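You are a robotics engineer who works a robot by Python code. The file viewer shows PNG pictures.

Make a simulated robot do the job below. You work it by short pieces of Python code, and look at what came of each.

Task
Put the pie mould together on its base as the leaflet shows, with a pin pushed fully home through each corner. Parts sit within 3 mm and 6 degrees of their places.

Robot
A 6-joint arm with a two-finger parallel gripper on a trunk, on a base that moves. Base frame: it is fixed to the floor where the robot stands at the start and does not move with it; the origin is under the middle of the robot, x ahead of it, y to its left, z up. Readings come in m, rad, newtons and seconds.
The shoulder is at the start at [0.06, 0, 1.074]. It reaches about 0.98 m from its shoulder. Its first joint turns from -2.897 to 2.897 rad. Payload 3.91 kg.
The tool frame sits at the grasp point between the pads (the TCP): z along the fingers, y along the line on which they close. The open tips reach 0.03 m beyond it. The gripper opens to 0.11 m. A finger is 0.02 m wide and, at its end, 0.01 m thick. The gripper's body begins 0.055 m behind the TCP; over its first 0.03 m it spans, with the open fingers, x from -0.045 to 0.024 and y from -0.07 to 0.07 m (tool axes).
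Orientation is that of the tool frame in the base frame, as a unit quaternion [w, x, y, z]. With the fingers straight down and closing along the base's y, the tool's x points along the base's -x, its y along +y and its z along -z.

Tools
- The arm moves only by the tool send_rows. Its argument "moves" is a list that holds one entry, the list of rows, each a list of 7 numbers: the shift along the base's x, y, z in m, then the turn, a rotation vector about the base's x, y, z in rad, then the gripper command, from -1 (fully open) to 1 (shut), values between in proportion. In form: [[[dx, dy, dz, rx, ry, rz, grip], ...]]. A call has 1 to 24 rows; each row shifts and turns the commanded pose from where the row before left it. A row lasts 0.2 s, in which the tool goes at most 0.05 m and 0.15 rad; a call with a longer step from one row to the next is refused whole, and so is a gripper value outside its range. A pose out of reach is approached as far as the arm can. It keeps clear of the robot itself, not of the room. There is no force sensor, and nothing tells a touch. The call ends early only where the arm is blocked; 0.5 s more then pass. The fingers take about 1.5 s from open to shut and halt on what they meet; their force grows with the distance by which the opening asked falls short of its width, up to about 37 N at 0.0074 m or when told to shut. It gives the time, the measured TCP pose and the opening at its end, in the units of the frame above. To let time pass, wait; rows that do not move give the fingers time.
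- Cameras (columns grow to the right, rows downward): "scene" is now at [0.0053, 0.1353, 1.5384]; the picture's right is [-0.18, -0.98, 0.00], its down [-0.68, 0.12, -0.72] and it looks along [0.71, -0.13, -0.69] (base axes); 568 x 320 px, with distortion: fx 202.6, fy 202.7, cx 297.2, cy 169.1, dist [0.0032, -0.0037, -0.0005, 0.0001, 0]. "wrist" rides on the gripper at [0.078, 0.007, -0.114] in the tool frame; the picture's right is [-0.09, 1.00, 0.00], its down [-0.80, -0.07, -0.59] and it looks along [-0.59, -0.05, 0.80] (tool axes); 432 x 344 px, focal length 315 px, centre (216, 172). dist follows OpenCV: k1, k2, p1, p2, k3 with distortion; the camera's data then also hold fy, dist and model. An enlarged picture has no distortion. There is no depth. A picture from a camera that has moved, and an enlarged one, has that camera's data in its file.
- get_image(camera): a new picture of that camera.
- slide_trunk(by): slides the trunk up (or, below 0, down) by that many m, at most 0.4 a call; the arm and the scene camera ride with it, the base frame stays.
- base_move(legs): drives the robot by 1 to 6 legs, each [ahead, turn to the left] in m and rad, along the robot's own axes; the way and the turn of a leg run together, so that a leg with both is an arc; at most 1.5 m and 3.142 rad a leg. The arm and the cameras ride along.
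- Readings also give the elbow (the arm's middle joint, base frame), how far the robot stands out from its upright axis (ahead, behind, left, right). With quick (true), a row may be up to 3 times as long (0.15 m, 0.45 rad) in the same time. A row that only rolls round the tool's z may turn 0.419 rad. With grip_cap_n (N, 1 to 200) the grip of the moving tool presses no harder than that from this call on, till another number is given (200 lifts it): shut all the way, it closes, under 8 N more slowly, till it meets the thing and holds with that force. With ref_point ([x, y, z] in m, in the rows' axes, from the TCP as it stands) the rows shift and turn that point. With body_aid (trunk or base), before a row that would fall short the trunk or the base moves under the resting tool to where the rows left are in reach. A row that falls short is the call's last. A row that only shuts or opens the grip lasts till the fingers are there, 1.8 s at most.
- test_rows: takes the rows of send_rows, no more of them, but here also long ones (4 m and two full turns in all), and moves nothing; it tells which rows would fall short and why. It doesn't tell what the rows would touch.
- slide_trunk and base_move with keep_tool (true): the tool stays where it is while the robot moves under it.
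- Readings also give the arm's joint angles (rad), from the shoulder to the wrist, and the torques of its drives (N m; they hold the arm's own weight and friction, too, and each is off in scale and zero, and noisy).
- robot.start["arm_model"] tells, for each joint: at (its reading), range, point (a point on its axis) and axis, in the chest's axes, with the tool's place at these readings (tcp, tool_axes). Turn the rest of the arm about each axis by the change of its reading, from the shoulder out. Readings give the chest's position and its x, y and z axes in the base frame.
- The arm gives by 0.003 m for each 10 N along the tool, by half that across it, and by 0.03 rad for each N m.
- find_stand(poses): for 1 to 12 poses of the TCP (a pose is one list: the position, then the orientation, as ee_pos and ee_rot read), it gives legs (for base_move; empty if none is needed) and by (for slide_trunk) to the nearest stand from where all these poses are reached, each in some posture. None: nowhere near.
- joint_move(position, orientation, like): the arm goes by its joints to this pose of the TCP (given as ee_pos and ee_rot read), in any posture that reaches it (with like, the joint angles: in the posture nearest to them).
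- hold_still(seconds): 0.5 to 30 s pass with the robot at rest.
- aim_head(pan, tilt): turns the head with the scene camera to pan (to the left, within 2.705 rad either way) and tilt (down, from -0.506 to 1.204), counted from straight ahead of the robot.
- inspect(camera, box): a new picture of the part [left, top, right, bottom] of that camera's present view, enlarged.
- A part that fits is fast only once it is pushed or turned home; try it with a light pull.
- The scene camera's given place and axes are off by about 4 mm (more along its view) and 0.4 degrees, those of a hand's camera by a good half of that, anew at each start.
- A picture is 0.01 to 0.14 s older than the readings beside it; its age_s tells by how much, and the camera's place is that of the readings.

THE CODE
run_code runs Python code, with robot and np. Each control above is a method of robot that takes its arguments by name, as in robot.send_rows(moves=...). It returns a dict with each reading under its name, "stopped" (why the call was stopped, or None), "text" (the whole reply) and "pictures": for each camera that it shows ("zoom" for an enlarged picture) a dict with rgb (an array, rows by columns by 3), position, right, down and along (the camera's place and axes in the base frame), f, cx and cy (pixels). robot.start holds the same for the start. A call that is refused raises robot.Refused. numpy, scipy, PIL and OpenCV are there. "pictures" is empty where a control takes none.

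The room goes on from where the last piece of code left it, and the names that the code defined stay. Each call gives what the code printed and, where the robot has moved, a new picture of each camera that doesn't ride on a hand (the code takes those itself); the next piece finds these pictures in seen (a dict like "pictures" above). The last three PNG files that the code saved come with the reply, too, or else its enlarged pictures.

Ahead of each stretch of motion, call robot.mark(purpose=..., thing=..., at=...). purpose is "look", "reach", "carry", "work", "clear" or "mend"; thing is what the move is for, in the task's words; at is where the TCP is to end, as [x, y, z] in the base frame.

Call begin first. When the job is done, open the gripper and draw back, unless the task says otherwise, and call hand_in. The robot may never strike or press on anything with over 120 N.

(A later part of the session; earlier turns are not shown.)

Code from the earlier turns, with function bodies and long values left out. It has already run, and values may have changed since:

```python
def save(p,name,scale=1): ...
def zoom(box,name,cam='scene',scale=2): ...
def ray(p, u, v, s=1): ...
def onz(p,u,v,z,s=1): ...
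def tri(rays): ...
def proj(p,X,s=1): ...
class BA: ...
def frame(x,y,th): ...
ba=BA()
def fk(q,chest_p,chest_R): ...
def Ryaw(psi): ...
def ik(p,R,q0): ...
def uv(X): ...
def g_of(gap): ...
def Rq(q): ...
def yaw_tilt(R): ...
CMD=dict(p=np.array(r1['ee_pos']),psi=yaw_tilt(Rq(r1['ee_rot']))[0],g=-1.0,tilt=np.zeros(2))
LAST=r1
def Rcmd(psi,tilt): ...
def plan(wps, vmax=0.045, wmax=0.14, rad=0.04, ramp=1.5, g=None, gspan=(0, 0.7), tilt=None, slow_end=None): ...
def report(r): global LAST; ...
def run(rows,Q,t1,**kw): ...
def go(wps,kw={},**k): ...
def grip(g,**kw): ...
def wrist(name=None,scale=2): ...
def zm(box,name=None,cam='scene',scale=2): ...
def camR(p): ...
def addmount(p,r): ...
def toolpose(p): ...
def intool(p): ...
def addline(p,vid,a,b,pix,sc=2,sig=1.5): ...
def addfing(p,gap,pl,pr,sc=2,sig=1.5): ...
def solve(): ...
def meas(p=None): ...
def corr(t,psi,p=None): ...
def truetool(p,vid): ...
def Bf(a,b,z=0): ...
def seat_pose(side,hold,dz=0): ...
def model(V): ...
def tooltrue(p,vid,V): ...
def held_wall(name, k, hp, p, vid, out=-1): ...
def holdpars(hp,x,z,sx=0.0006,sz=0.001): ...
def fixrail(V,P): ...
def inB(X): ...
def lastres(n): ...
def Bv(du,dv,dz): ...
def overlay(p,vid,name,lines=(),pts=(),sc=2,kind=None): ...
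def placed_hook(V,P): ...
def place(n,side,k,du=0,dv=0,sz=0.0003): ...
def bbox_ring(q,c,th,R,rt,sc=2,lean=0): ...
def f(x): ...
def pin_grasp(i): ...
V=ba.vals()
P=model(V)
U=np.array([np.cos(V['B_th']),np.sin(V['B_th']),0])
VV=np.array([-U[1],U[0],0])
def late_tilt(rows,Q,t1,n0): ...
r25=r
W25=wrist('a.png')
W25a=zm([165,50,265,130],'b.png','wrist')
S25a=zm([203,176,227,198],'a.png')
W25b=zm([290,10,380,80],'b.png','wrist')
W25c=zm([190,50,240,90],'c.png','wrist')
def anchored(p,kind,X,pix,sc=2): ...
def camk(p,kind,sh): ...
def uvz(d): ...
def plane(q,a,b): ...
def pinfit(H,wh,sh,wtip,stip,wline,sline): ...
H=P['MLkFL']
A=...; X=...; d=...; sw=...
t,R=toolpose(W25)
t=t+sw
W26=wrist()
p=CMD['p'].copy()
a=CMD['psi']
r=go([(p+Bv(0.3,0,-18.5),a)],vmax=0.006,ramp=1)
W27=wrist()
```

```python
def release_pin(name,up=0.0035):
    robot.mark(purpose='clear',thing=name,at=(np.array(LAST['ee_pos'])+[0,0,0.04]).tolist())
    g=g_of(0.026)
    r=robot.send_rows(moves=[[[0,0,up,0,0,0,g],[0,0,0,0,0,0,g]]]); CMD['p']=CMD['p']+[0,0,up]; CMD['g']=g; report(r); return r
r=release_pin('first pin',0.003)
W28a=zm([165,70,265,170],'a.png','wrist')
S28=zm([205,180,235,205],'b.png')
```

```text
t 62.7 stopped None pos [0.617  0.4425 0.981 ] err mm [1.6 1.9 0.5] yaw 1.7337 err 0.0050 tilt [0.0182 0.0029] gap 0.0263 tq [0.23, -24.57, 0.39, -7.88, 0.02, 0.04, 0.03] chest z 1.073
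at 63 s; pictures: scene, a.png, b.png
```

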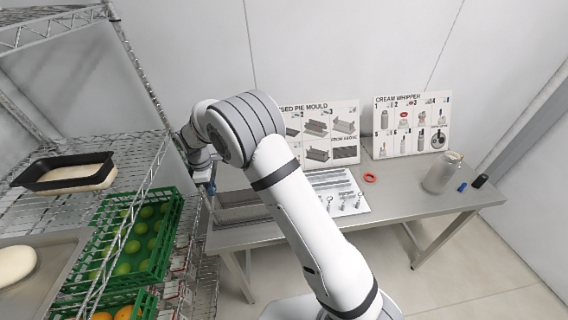

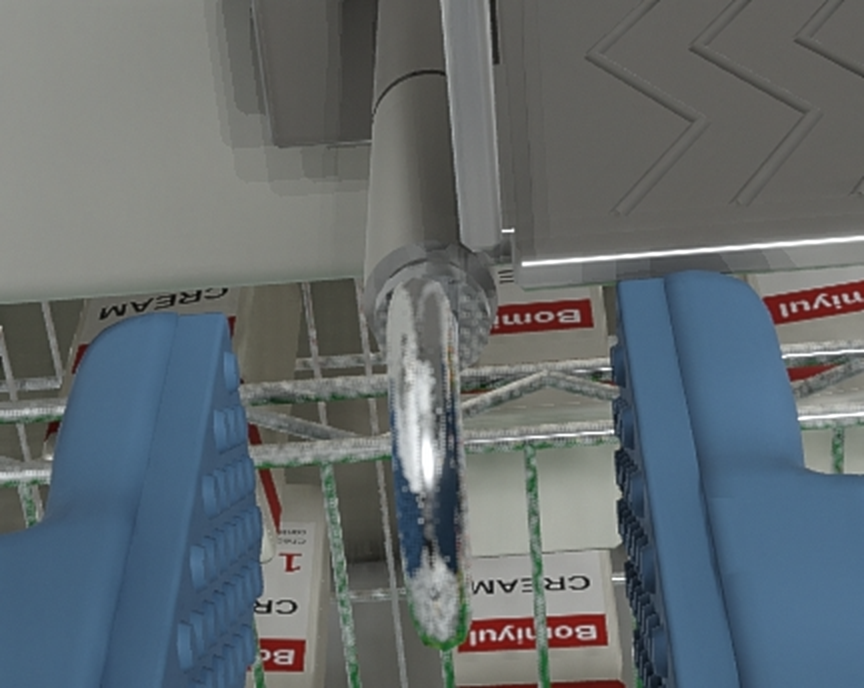

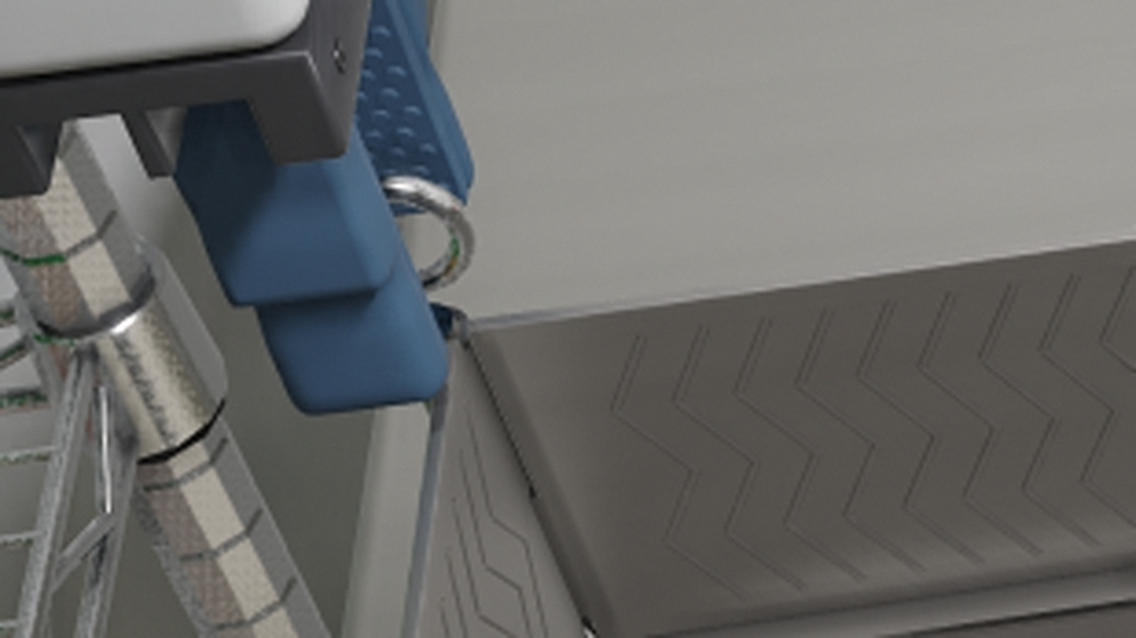

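```python
def reach_pin(i,name,off):
    Tp=pin_grasp(i)+0.0003*VV; PSI=V['B_th']+np.pi/2-0.003
    p=CMD['p'].copy(); a=CMD['psi']; c=Tp-off
    robot.mark(purpose='reach',thing=name,at=Tp.tolist())
    rows,Q,t1=plan([(p+[0,0,0.06],a),(c+[0,0,0.06],PSI),(c,PSI)],rad=[0.028,0.028],vmax=0.042,slow_end=(0.005,0.012),tilt=-0.017*U[:2])
    print(len(rows),np.round(Q[:5,:3],3).tolist(),np.round(Q[-6:,:3],3).tolist())
    r=run(rows,Q,t1); w_=wrist(); print(Tp,toolpose(w_)[0],yaw_tilt(toolpose(w_)[1])); return r,w_
r29,W29=reach_pin(2,'second pin',np.array([0.0024,0.0005,-0.0006]))
W29a=zm([150,55,290,175],'a.png','wrist')
S29=zm([203,180,233,205],'b.png')
S29b=zm([200,172,296,232],'c.png')
```

```text
16 [[0.615, 0.441, 0.981], [0.615, 0.441, 0.992], [0.615, 0.438, 1.026], [0.611, 0.404, 1.04], [0.607, 0.364, 1.039]] [[0.576, 0.084, 1.033], [0.572, 0.044, 1.032], [0.569, 0.012, 1.014], [0.568, 0.011, 0.987], [0.568, 0.011, 0.975], [0.568, 0.011, 0.972]]
t 66.4 stopped None pos [0.5704 0.0123 0.9717] err mm [ 1.9  1.1 -0. ] yaw 1.7321 err 0.0064 tilt [-0.0171  0.0015] gap 0.0263 tq [0.61, -14.27, 0.19, -5.86, 0.09, -0.03, -0.04] chest z 1.0731
[0.5709 0.0117 0.9711] [0.5697 0.0118 0.9737] (np.float64(1.7309686769758654), array([-0.0163,  0.0027]))
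at 66 s; pictures: scene, a.png, b.png, c.png
```

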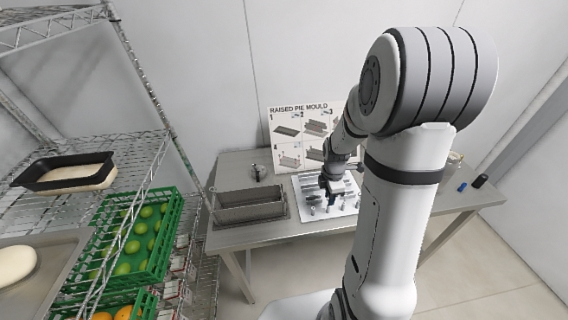

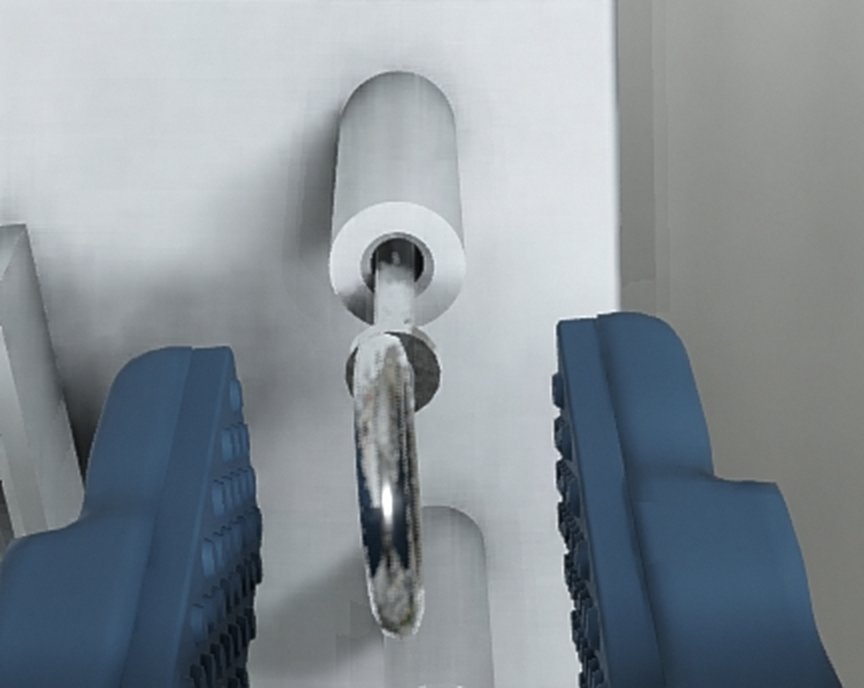

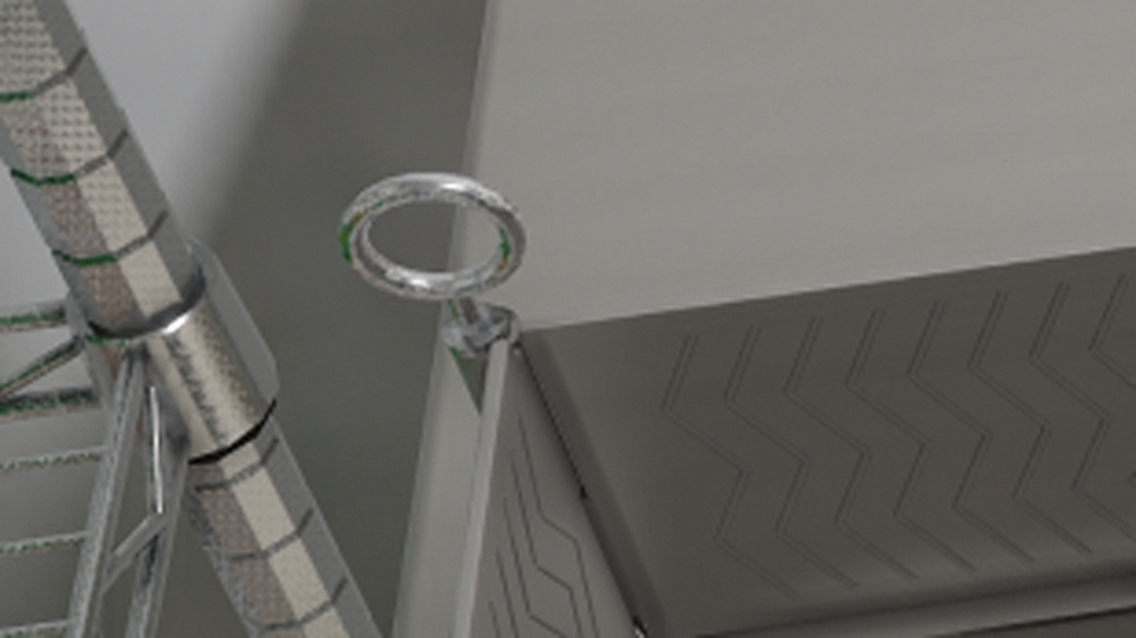

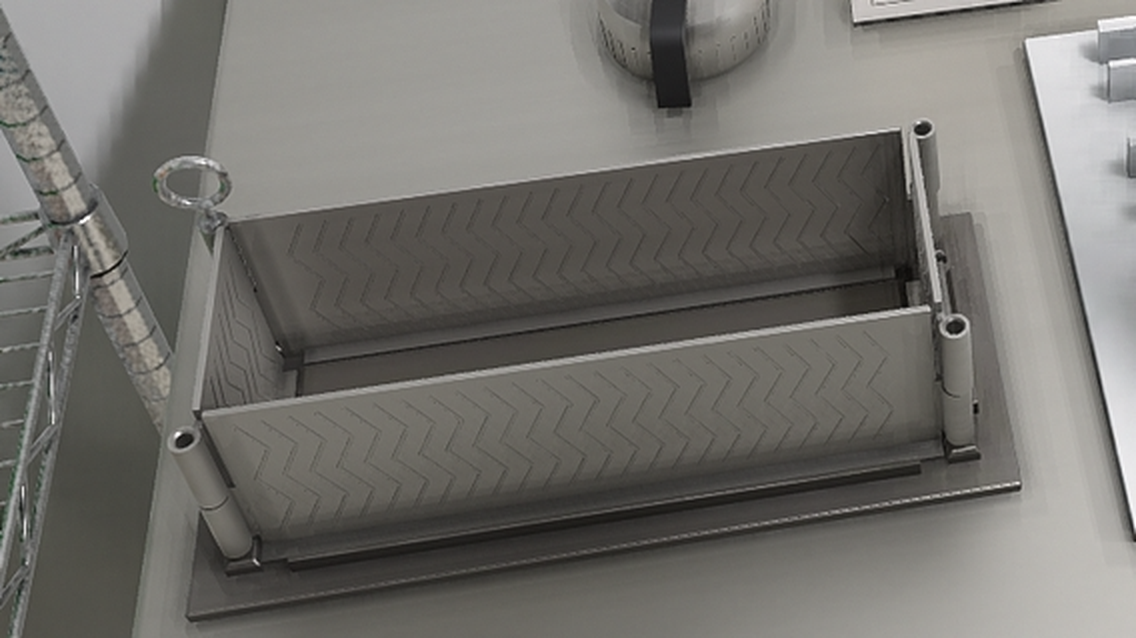

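```python
r=grip(1.0); r30=r
W30=wrist(); W30a=zm([150,55,290,175],None,'wrist')
def carry_pin(H,name,tipx,off,tilt=0.002):
    PSI=V['B_th']+np.pi/2-0.004
    c=H+tipx*VV+[0,0,0.102+0.012]-off
    p=CMD['p'].copy(); a=CMD['psi']
    robot.mark(purpose='carry',thing=name,at=(H+[0,0,0.04]).tolist())
    rows,Q,t1=plan([(p+[0,0,0.105]+0.0018*VV,a),(np.r_[c[:2],p[2]+0.10],PSI),(c,PSI)],rad=[0.04,0.015],vmax=0.04,slow_end=(0.003,0.01),tilt=tilt*U[:2])
    rows=late_tilt(rows,Q,t1,3)
    print(len(rows),np.round(Q[:5,:3],3).tolist(),np.round(Q[-4:,:3],3).tolist())
    r=run(rows,Q,t1); w_=wrist(); print(toolpose(w_)[0],yaw_tilt(toolpose(w_)[1])); return r,w_
def sbox(X,hw=12,up=6):
    u,v=proj(seen['scene'],X); return [u-hw,v-hw-up+1,u+hw,v+hw-up-1]
H=P['MLkNL']
r31,W31=carry_pin(H,'second pin',0.0005,np.array([0.0022,0.0012,0.0]))
W31a=zm([165,50,265,130],'a.png','wrist')
W31c=zm([190,50,240,90],'b.png','wrist')
S31=zm(sbox(H),'c.png')
```

```text
t 67.2 stopped None pos [0.5708 0.0124 0.9715] err mm [ 2.3  1.2 -0.2] yaw 1.7237 err -0.0020 tilt [-0.0182 -0.0028] gap 0.0037 tq [0.33, -13.53, -0.01, -6.22, 0.05, 0.0, 0.05] chest z 1.0731
16 [[0.568, 0.011, 0.972], [0.568, 0.011, 0.983], [0.568, 0.012, 1.016], [0.568, 0.015, 1.055], [0.565, 0.045, 1.076]] [[0.528, 0.394, 1.072], [0.525, 0.42, 1.068], [0.524, 0.424, 1.058], [0.524, 0.424, 1.055]]
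t 70.9 stopped None pos [0.5256 0.427  1.0549] err mm [ 1.3  2.9 -0.1] yaw 1.7237 err -0.0010 tilt [0.0013 0.0015] gap 0.003 tq [0.27, -19.32, 0.1, -8.31, 0.0, 0.09, 0.02] chest z 1.0731
[0.526  0.4266 1.0552] (np.float64(1.72526087806515), array([-0.0007,  0.0024]))
at 71 s; pictures: scene, a.png, b.png, c.png
```

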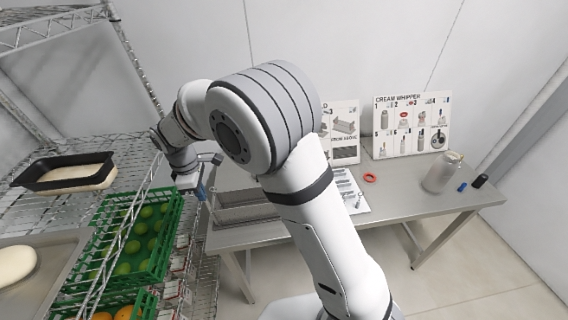

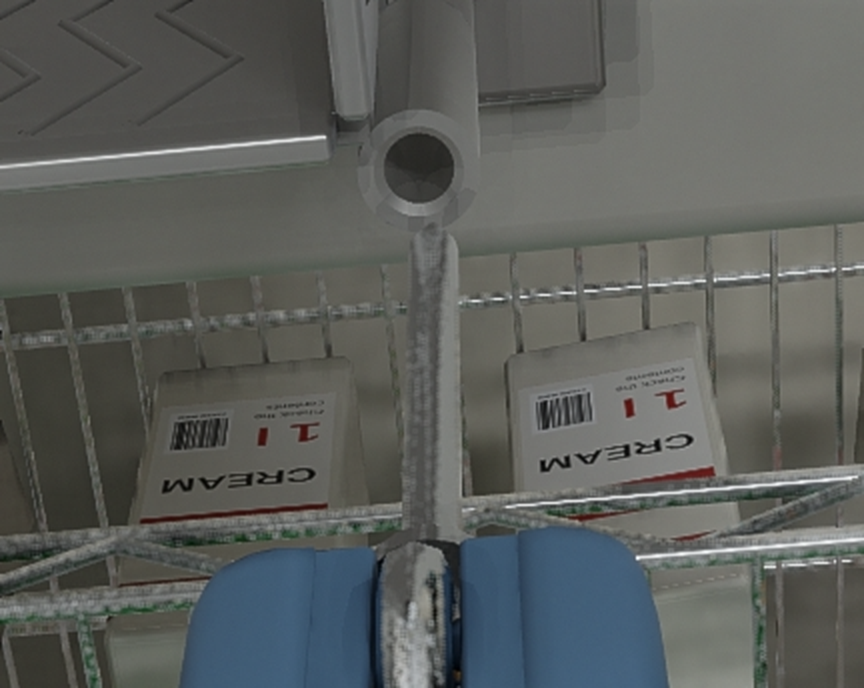

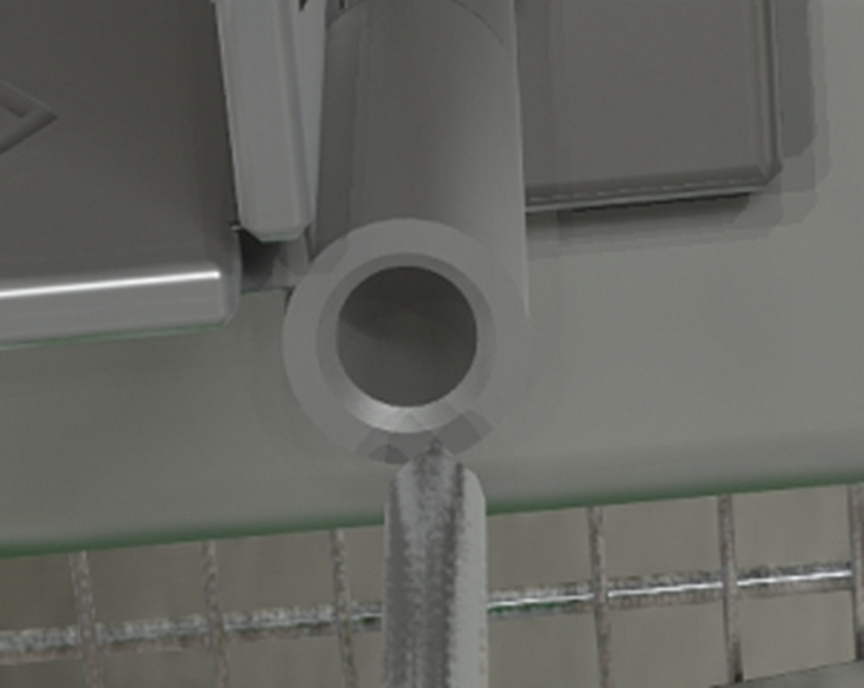

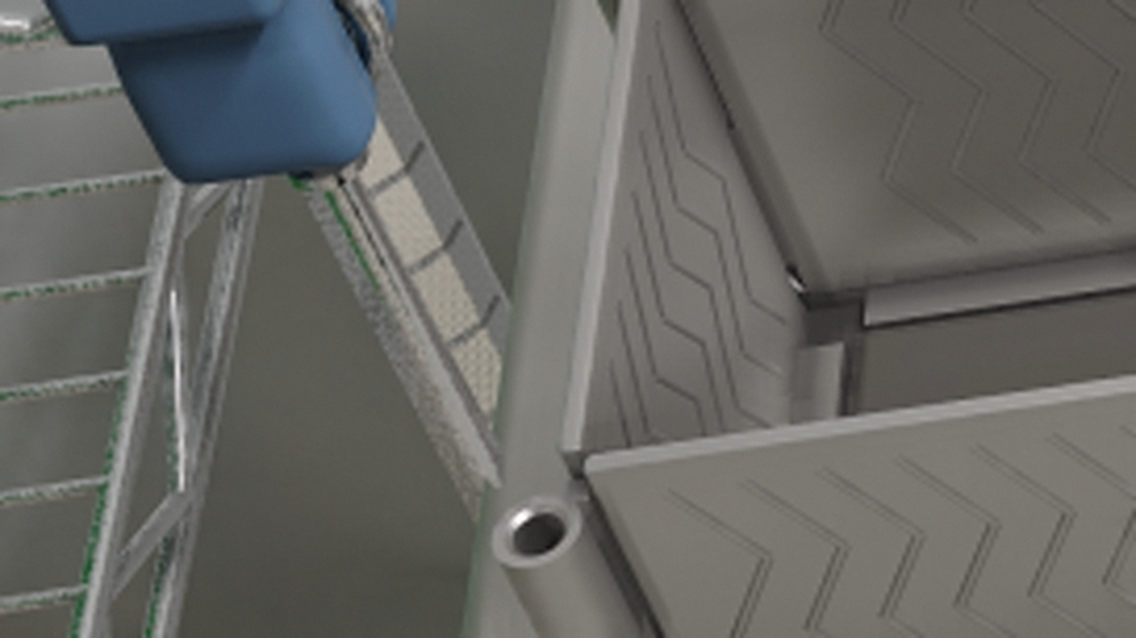

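```python
X,A,d,sw=pinfit(H,(W31c,(406,342)),(S31,(538,532)),(W31c,(436,441)),(S31,(498,489)),(W31a,(434,250),(432,530)),(S31,(330,200),(482,462)))
t,R=toolpose(W31); t=t+sw; print('tip in tool',R.T@(X-t),'err',t-CMD['p'])
```

```text
shifts [-0.464   0.2627  0.0974] [0.1507 0.0472 0.1259]
tip-hole [-1.2175  0.912  10.9   ] [0.44 0.44] axis at tip level [-1.1347  1.4104 10.9   ] lean u,v (top toward) [0.0076 0.0392]
tip in tool [0.0012 0.0002 0.1033] err [0.0012 0.0027 0.0002]
at 71 s; pictures: none, as the robot has not moved
```

```python
def push_pin(name,du,dv,dz):
    p=CMD['p'].copy(); a=CMD['psi']
    robot.mark(purpose='work',thing=name,at=(np.array(LAST['ee_pos'])+Bv(du,dv,dz+3)).tolist())
    rows,Q,t1=plan([(p+Bv(du,dv,-7),a),(p+Bv(du,dv,dz),a)],vmax=0.009,rad=0.003,ramp=1.25,slow_end=(0.006,0.004))
    print(np.round((Q[:,2]-p[2])*1000,1))
    r=run(rows,Q,t1); w_=wrist(); print(toolpose(w_)[0],yaw_tilt(toolpose(w_)[1])); return r,w_
r32,W32=push_pin('second pin',0.6,-0.3,-75.8)
W32a=zm([165,60,265,140],'a.png','wrist')
S32=zm(sbox(H,14,0),'b.png')
```

```text
[  0.   -2.9 -11.8 -20.7 -29.6 -38.5 -47.4 -56.3 -65.  -70.5 -74.5 -75.8]
t 73.3 stopped None pos [0.5254 0.4267 0.9803] err mm [0.5 2.8 1.1] yaw 1.7237 err -0.0010 tilt [0.0028 0.0002] gap 0.003 tq [-0.17, -18.28, 0.3, -5.86, 0.0, 0.07, 0.07] chest z 1.0732
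[0.5278 0.4276 0.9823] (np.float64(1.7257294041219684), array([ 0.0006, -0.0005]))
at 73 s; pictures: scene, a.png, b.png
```

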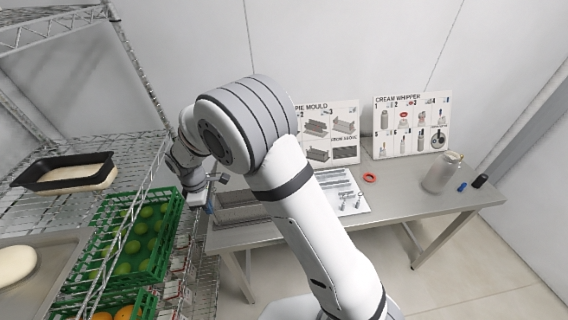

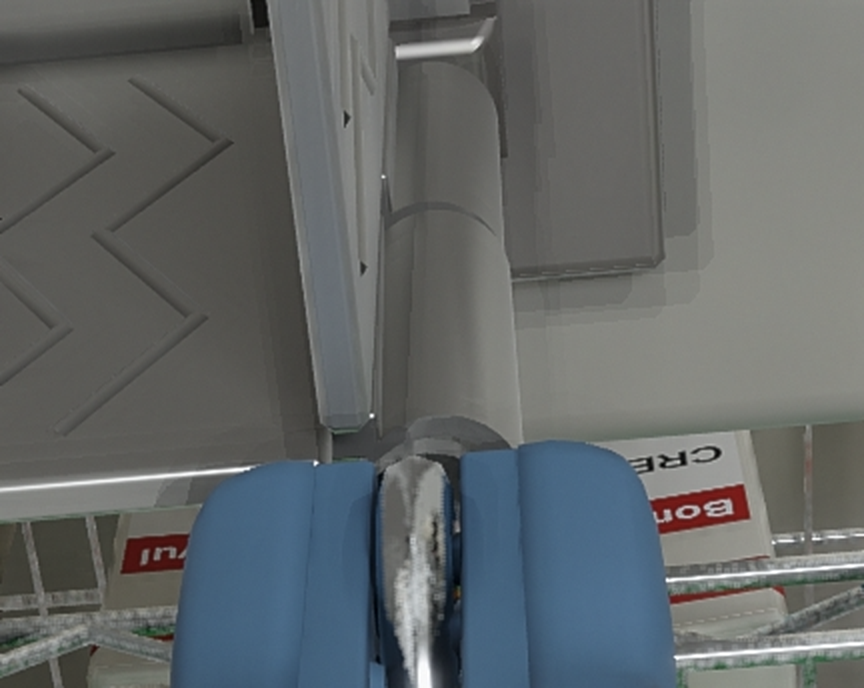

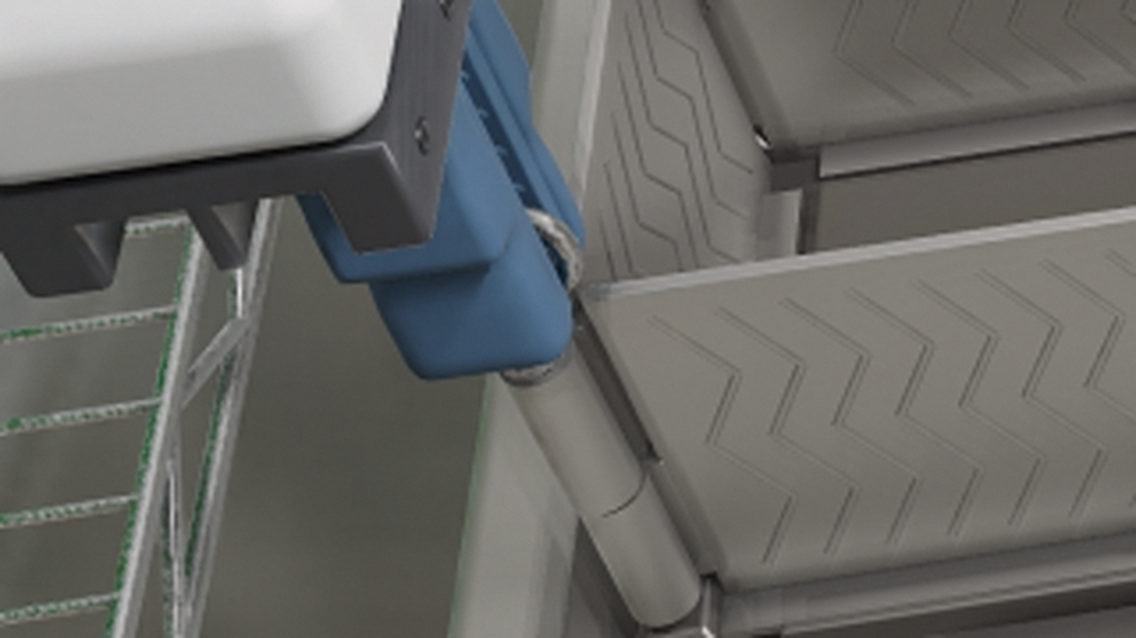

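```python
r=release_pin('second pin',0.002)
r33,W33=reach_pin(3,'third pin',np.array([0.0021,0.0003,-0.0001]))
W33a=zm([150,55,290,175],'a.png','wrist')
S33=zm(sbox(P['MLkNL'],12,0),'b.png')
S33b=zm([200,172,296,232],'c.png')
```

```text
t 74.0 stopped None pos [0.5257 0.4248 0.9805] err mm [ 0.8  0.9 -0.7] yaw 1.7237 err -0.0010 tilt [0.0028 0.0002] gap 0.0264 tq [0.35, -20.07, 0.13, -7.73, 0.08, 0.17, -0.02] chest z 1.073
17 [[0.525, 0.424, 0.981], [0.525, 0.424, 0.993], [0.525, 0.422, 1.027], [0.529, 0.387, 1.04], [0.534, 0.347, 1.04]] [[0.57, 0.026, 1.033], [0.574, -0.015, 1.032], [0.578, -0.046, 1.014], [0.578, -0.048, 0.987], [0.578, -0.048, 0.974], [0.578, -0.048, 0.971]]
t 77.7 stopped None pos [ 0.5793 -0.0463  0.97  ] err mm [ 1.1  1.4 -1.2] yaw 1.7237 err -0.0020 tilt [-0.0158  0.003 ] gap 0.0264 tq [-0.29, -15.08, 0.02, -6.05, -0.12, -0.01, 0.04] chest z 1.0731
[ 0.5803 -0.0474  0.9711] [ 0.5806 -0.0456  0.9707] (np.float64(1.7251687948913978), array([-0.0165,  0.0016]))
at 78 s; pictures: scene, a.png, b.png, c.png
```

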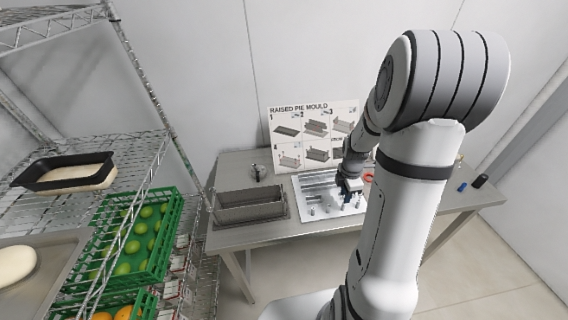

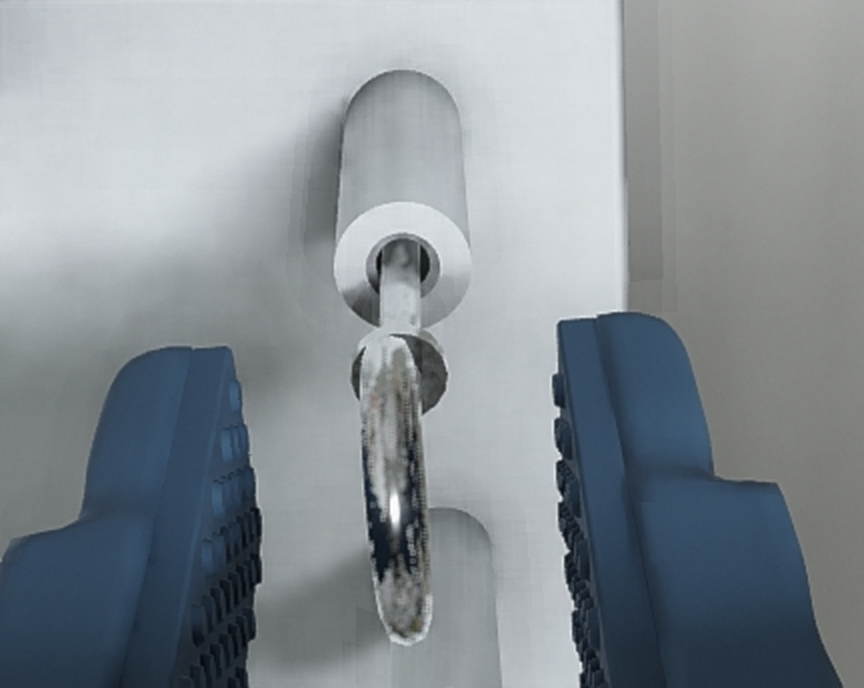

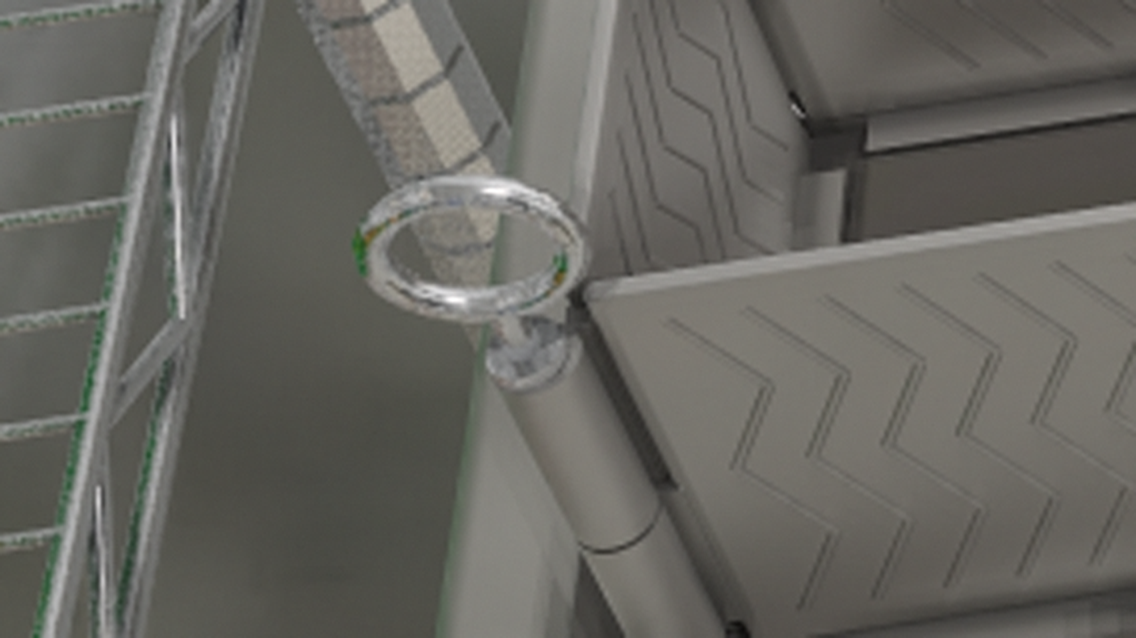

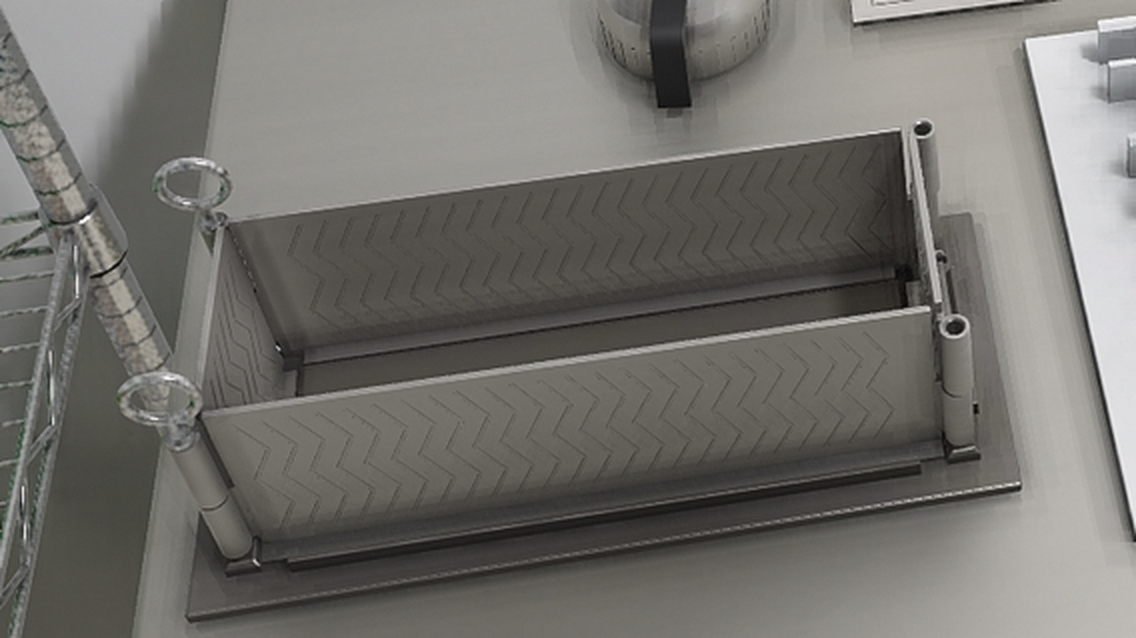

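```python
r=grip(1.0); r34=r
H=P['MRkFR']
r35,W35=carry_pin(H+Bv(0.3,0.4,0),'third pin',0.0018,np.array([0.0020,0.0013,0.0]))
W35a=zm([165,50,265,130],'a.png','wrist')
W35c=zm([190,50,240,90],'b.png','wrist')
S35=zm(sbox(H),'c.png')
```

```text
t 78.5 stopped None pos [ 0.5792 -0.0462  0.9699] err mm [ 1.   1.5 -1.3] yaw 1.7237 err -0.0020 tilt [-0.0158  0.003 ] gap 0.0036 tq [0.04, -15.05, 0.08, -6.36, 0.01, 0.11, 0.02] chest z 1.0731
12 [[0.578, -0.048, 0.971], [0.578, -0.048, 0.982], [0.578, -0.047, 1.015], [0.579, -0.044, 1.053], [0.587, -0.018, 1.075]] [[0.646, 0.163, 1.072], [0.653, 0.186, 1.068], [0.655, 0.19, 1.058], [0.655, 0.19, 1.055]]
t 81.2 stopped None pos [0.6565 0.1918 1.0536] err mm [ 1.7  1.9 -1.5] yaw 1.7265 err 0.0018 tilt [0.0011 0.0043] gap 0.0034 tq [0.04, -18.6, 0.04, -7.75, -0.01, -0.01, 0.06] chest z 1.0731
[0.6579 0.1922 1.0555] (np.float64(1.72503788802203), array([-0.0011,  0.0035]))
at 81 s; pictures: scene, a.png, b.png, c.png
```

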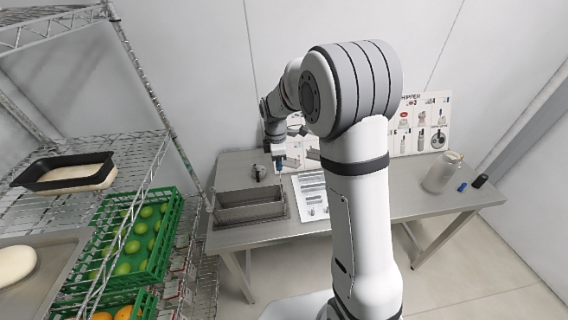

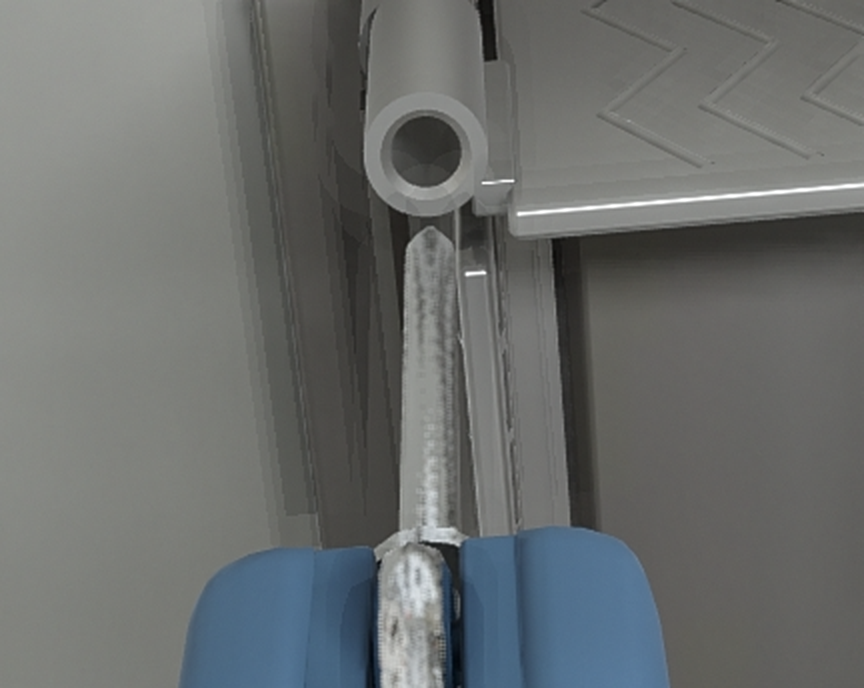

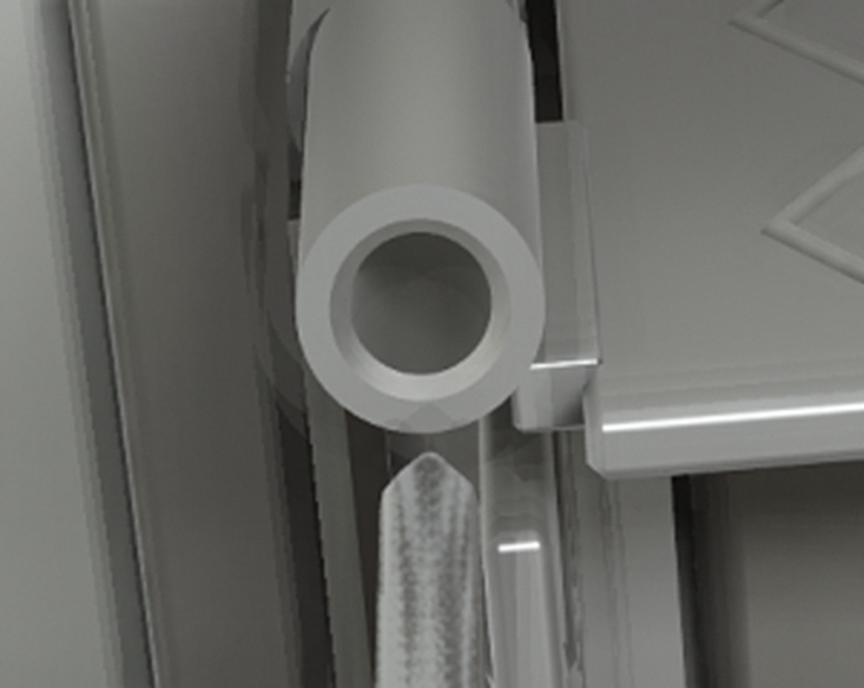

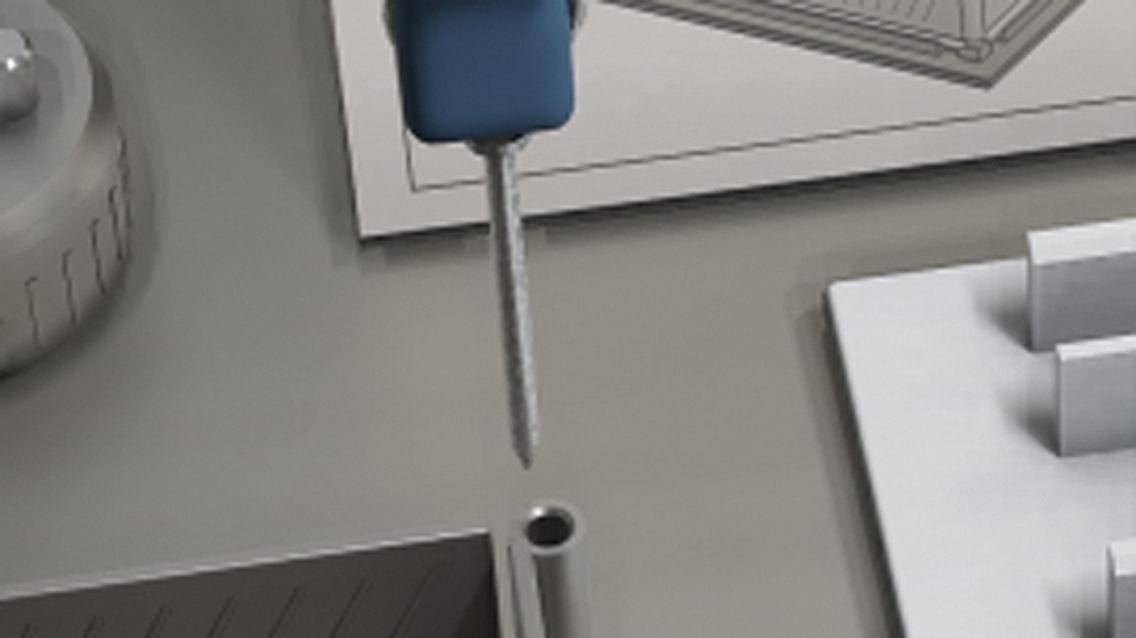

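```python
X,A,d,sw=pinfit(H,(W35c,(421,309)),(S35,(549,525)),(W35c,(429,453)),(S35,(527,469)),(W35a,(429,260),(428,515)),(S35,(500,160),(524,440)))
t,R=toolpose(W35); t=t+sw; print('tip in tool',R.T@(X-t),'err',t-CMD['p'])
```

```text
shifts [-1.453   0.112   0.0693] [-0.0996  0.23   -0.0712]
tip-hole [-0.0591  2.1789 11.6101] [0.2 0.2] axis at tip level [ 0.012   2.4178 11.6101] lean u,v (top toward) [0.0025 0.0017]
tip in tool [ 0.0012 -0.0002  0.1029] err [0.0017 0.0025 0.0005]
at 81 s; pictures: none, as the robot has not moved
```

```python
r36,W36=push_pin('third pin',0.2,-1.1,-76.8)
W36a=zm([165,60,265,140],'a.png','wrist')
S36=zm(sbox(H,14,0),'b.png')
```

```text
[  0.   -3.  -11.9 -20.9 -29.9 -38.9 -47.9 -56.9 -65.8 -71.5 -75.5 -76.8]
t 83.5 stopped None pos [0.657  0.1904 0.979 ] err mm [1.9 1.6 0.7] yaw 1.7265 err 0.0018 tilt [-0.0002  0.0028] gap 0.0034 tq [0.02, -16.26, 0.06, -5.59, 0.07, 0.02, 0.01] chest z 1.0732
[0.6569 0.1909 0.9815] (np.float64(1.7260219074891525), array([0.0006, 0.0028]))
at 84 s; pictures: scene, a.png, b.png
```

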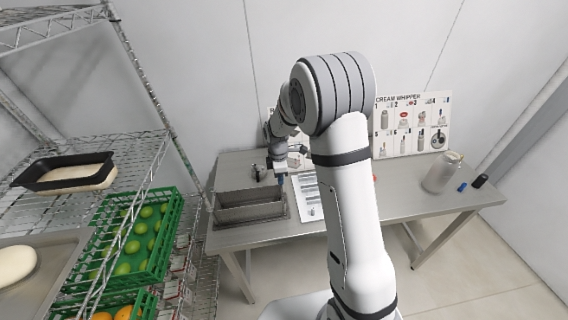

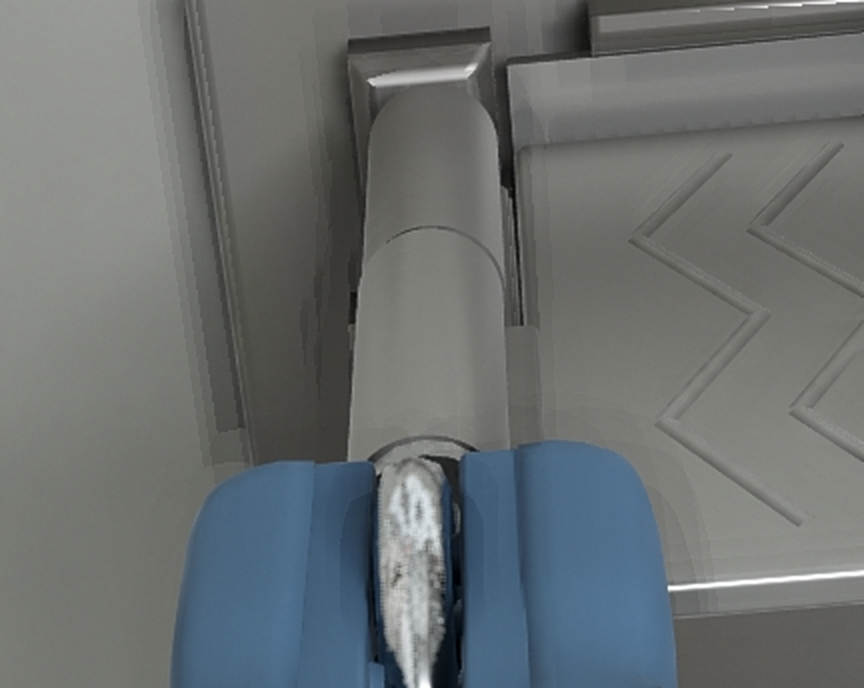

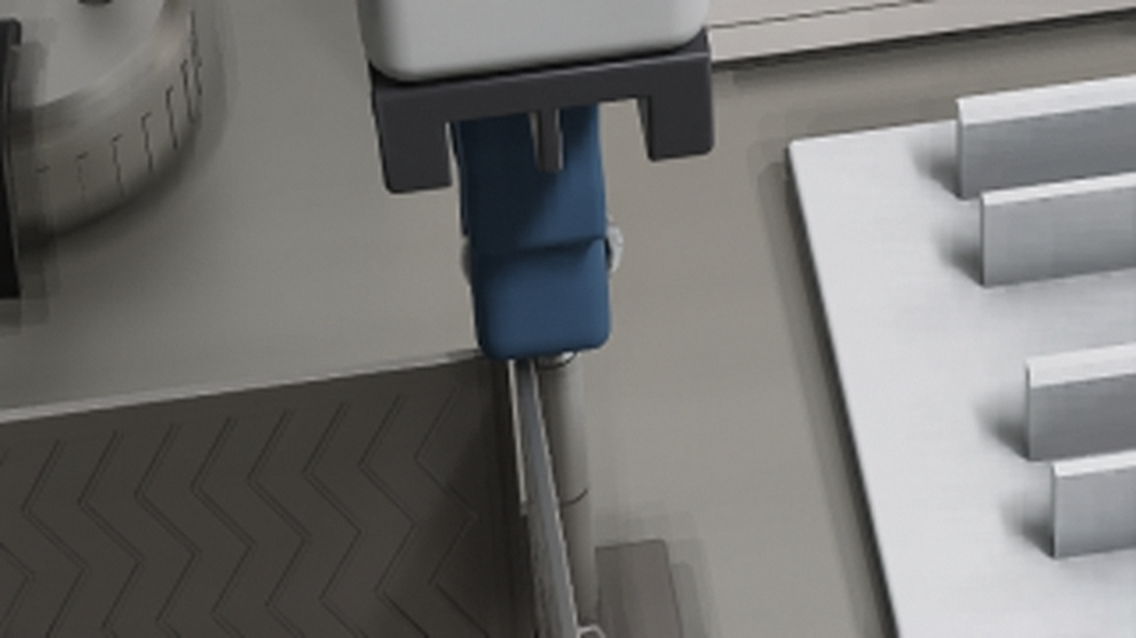

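```python
r=release_pin('third pin',0.002)
r37,W37=reach_pin(4,'fourth pin',np.array([0.0021,0.0010,-0.0005]))
W37a=zm([150,55,290,175],'a.png','wrist')
S37=zm(sbox(P['MRkFR'],12,0),'b.png')
S37b=zm([200,172,296,232],'c.png')
```

```text
t 84.4 stopped None pos [0.657  0.1903 0.9787] err mm [ 1.9  1.5 -1.6] yaw 1.7265 err 0.0018 tilt [-0.0002  0.0028] gap 0.0264 tq [0.32, -19.37, 0.18, -7.28, 0.05, 0.1, 0.02] chest z 1.073
13 [[0.655, 0.189, 0.98], [0.655, 0.189, 0.992], [0.655, 0.187, 1.025], [0.647, 0.154, 1.039], [0.638, 0.115, 1.038]] [[0.603, -0.039, 1.033], [0.594, -0.078, 1.032], [0.588, -0.107, 1.013], [0.588, -0.108, 0.987], [0.588, -0.108, 0.975], [0.588, -0.108, 0.971]]
t 87.5 stopped None pos [ 0.5885 -0.1064  0.9699] err mm [ 0.9  1.6 -1.5] yaw 1.7265 err 0.0008 tilt [-0.01    0.0006] gap 0.0264 tq [-0.14, -16.03, 0.04, -6.26, 0.0, 0.05, 0.01] chest z 1.0731
[ 0.5897 -0.107   0.9709] [ 0.5882 -0.1056  0.971 ] (np.float64(1.7253580399090092), array([-0.0106,  0.0003]))
at 87 s; pictures: scene, a.png, b.png, c.png
```

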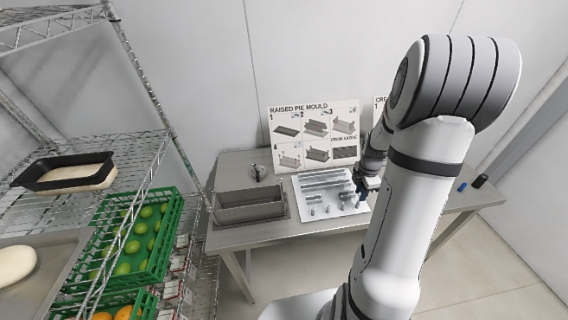

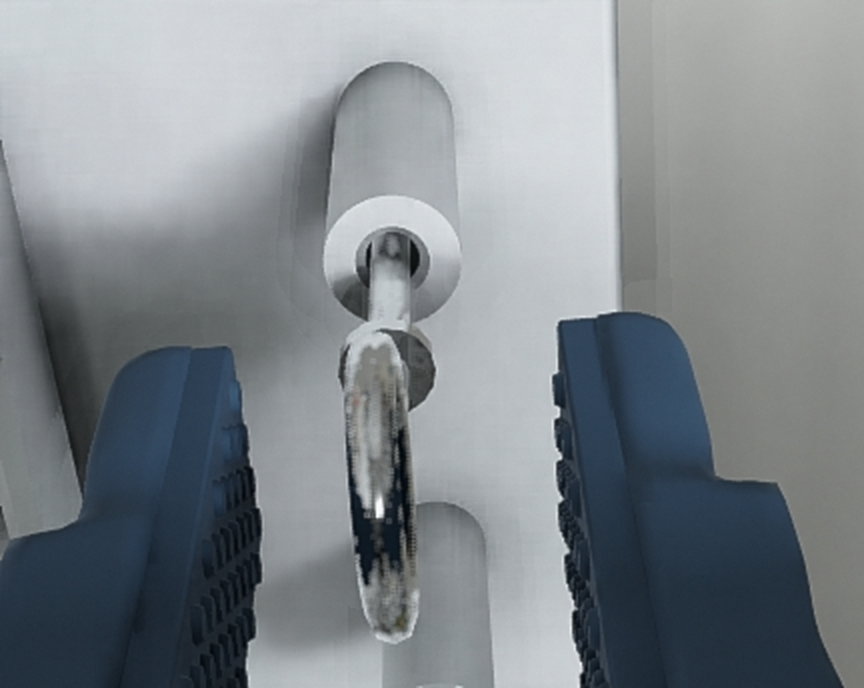

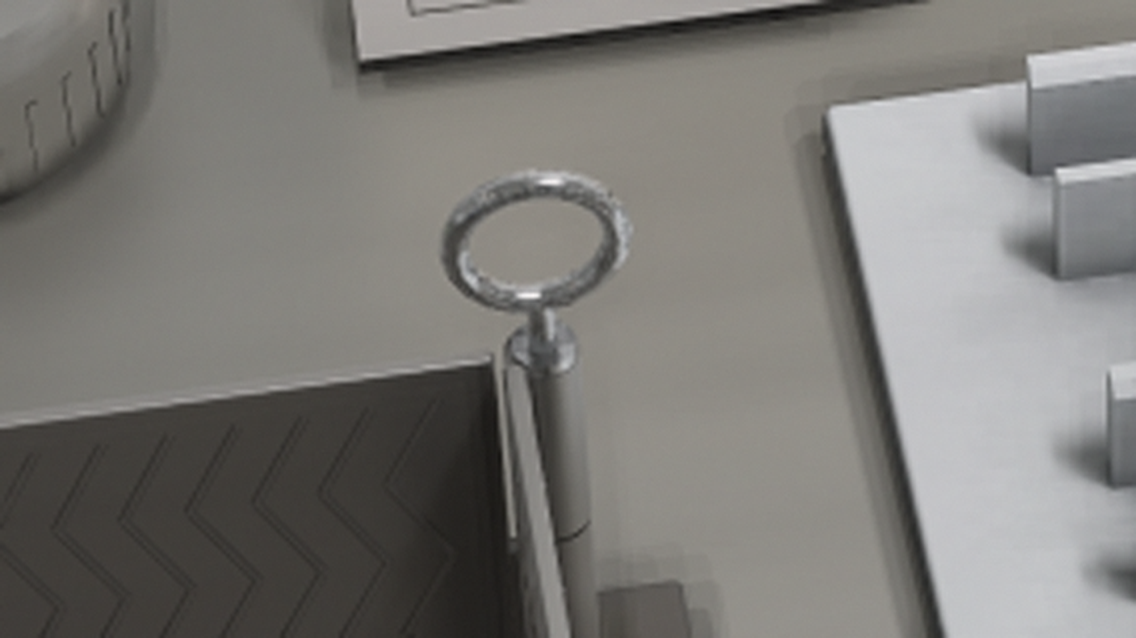

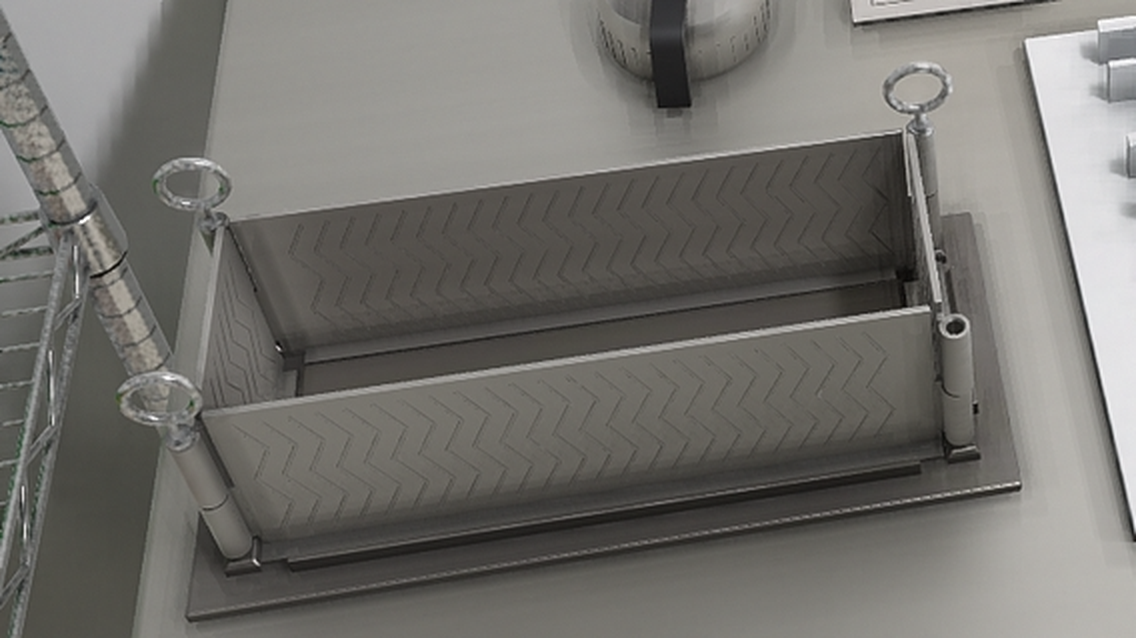

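```python
r=grip(1.0); r38=r
H=P['MRkNR']
r39,W39=carry_pin(H+Bv(0.3,0.4,0),'fourth pin',0.0011,np.array([0.0017,0.0020,0.0]),tilt=0.008)
W39a=zm([165,50,265,130],'a.png','wrist')
W39c=zm([190,50,240,90],'b.png','wrist')
S39=zm(sbox(H),'c.png')
```

```text
t 88.2 stopped None pos [ 0.5886 -0.1062  0.9697] err mm [ 1.   1.8 -1.7] yaw 1.7237 err -0.0020 tilt [-0.0213 -0.0002] gap 0.0031 tq [0.27, -15.73, 0.03, -6.06, 0.0, 0.08, 0.1] chest z 1.0731
13 [[0.588, -0.108, 0.971], [0.588, -0.108, 0.982], [0.587, -0.107, 1.014], [0.587, -0.105, 1.052], [0.585, -0.078, 1.075]] [[0.566, 0.147, 1.072], [0.564, 0.17, 1.068], [0.564, 0.174, 1.058], [0.564, 0.174, 1.055]]
t 91.2 stopped None pos [0.5648 0.1746 1.0529] err mm [ 0.7  0.3 -2.2] yaw 1.7265 err 0.0018 tilt [0.0141 0.0011] gap 0.0032 tq [0.36, -13.98, 0.03, -7.3, 0.03, 0.09, -0.04] chest z 1.0731
[0.564  0.1746 1.0541] (np.float64(1.7238640806523036), array([0.0121, 0.0012]))
at 91 s; pictures: scene, a.png, b.png, c.png
```

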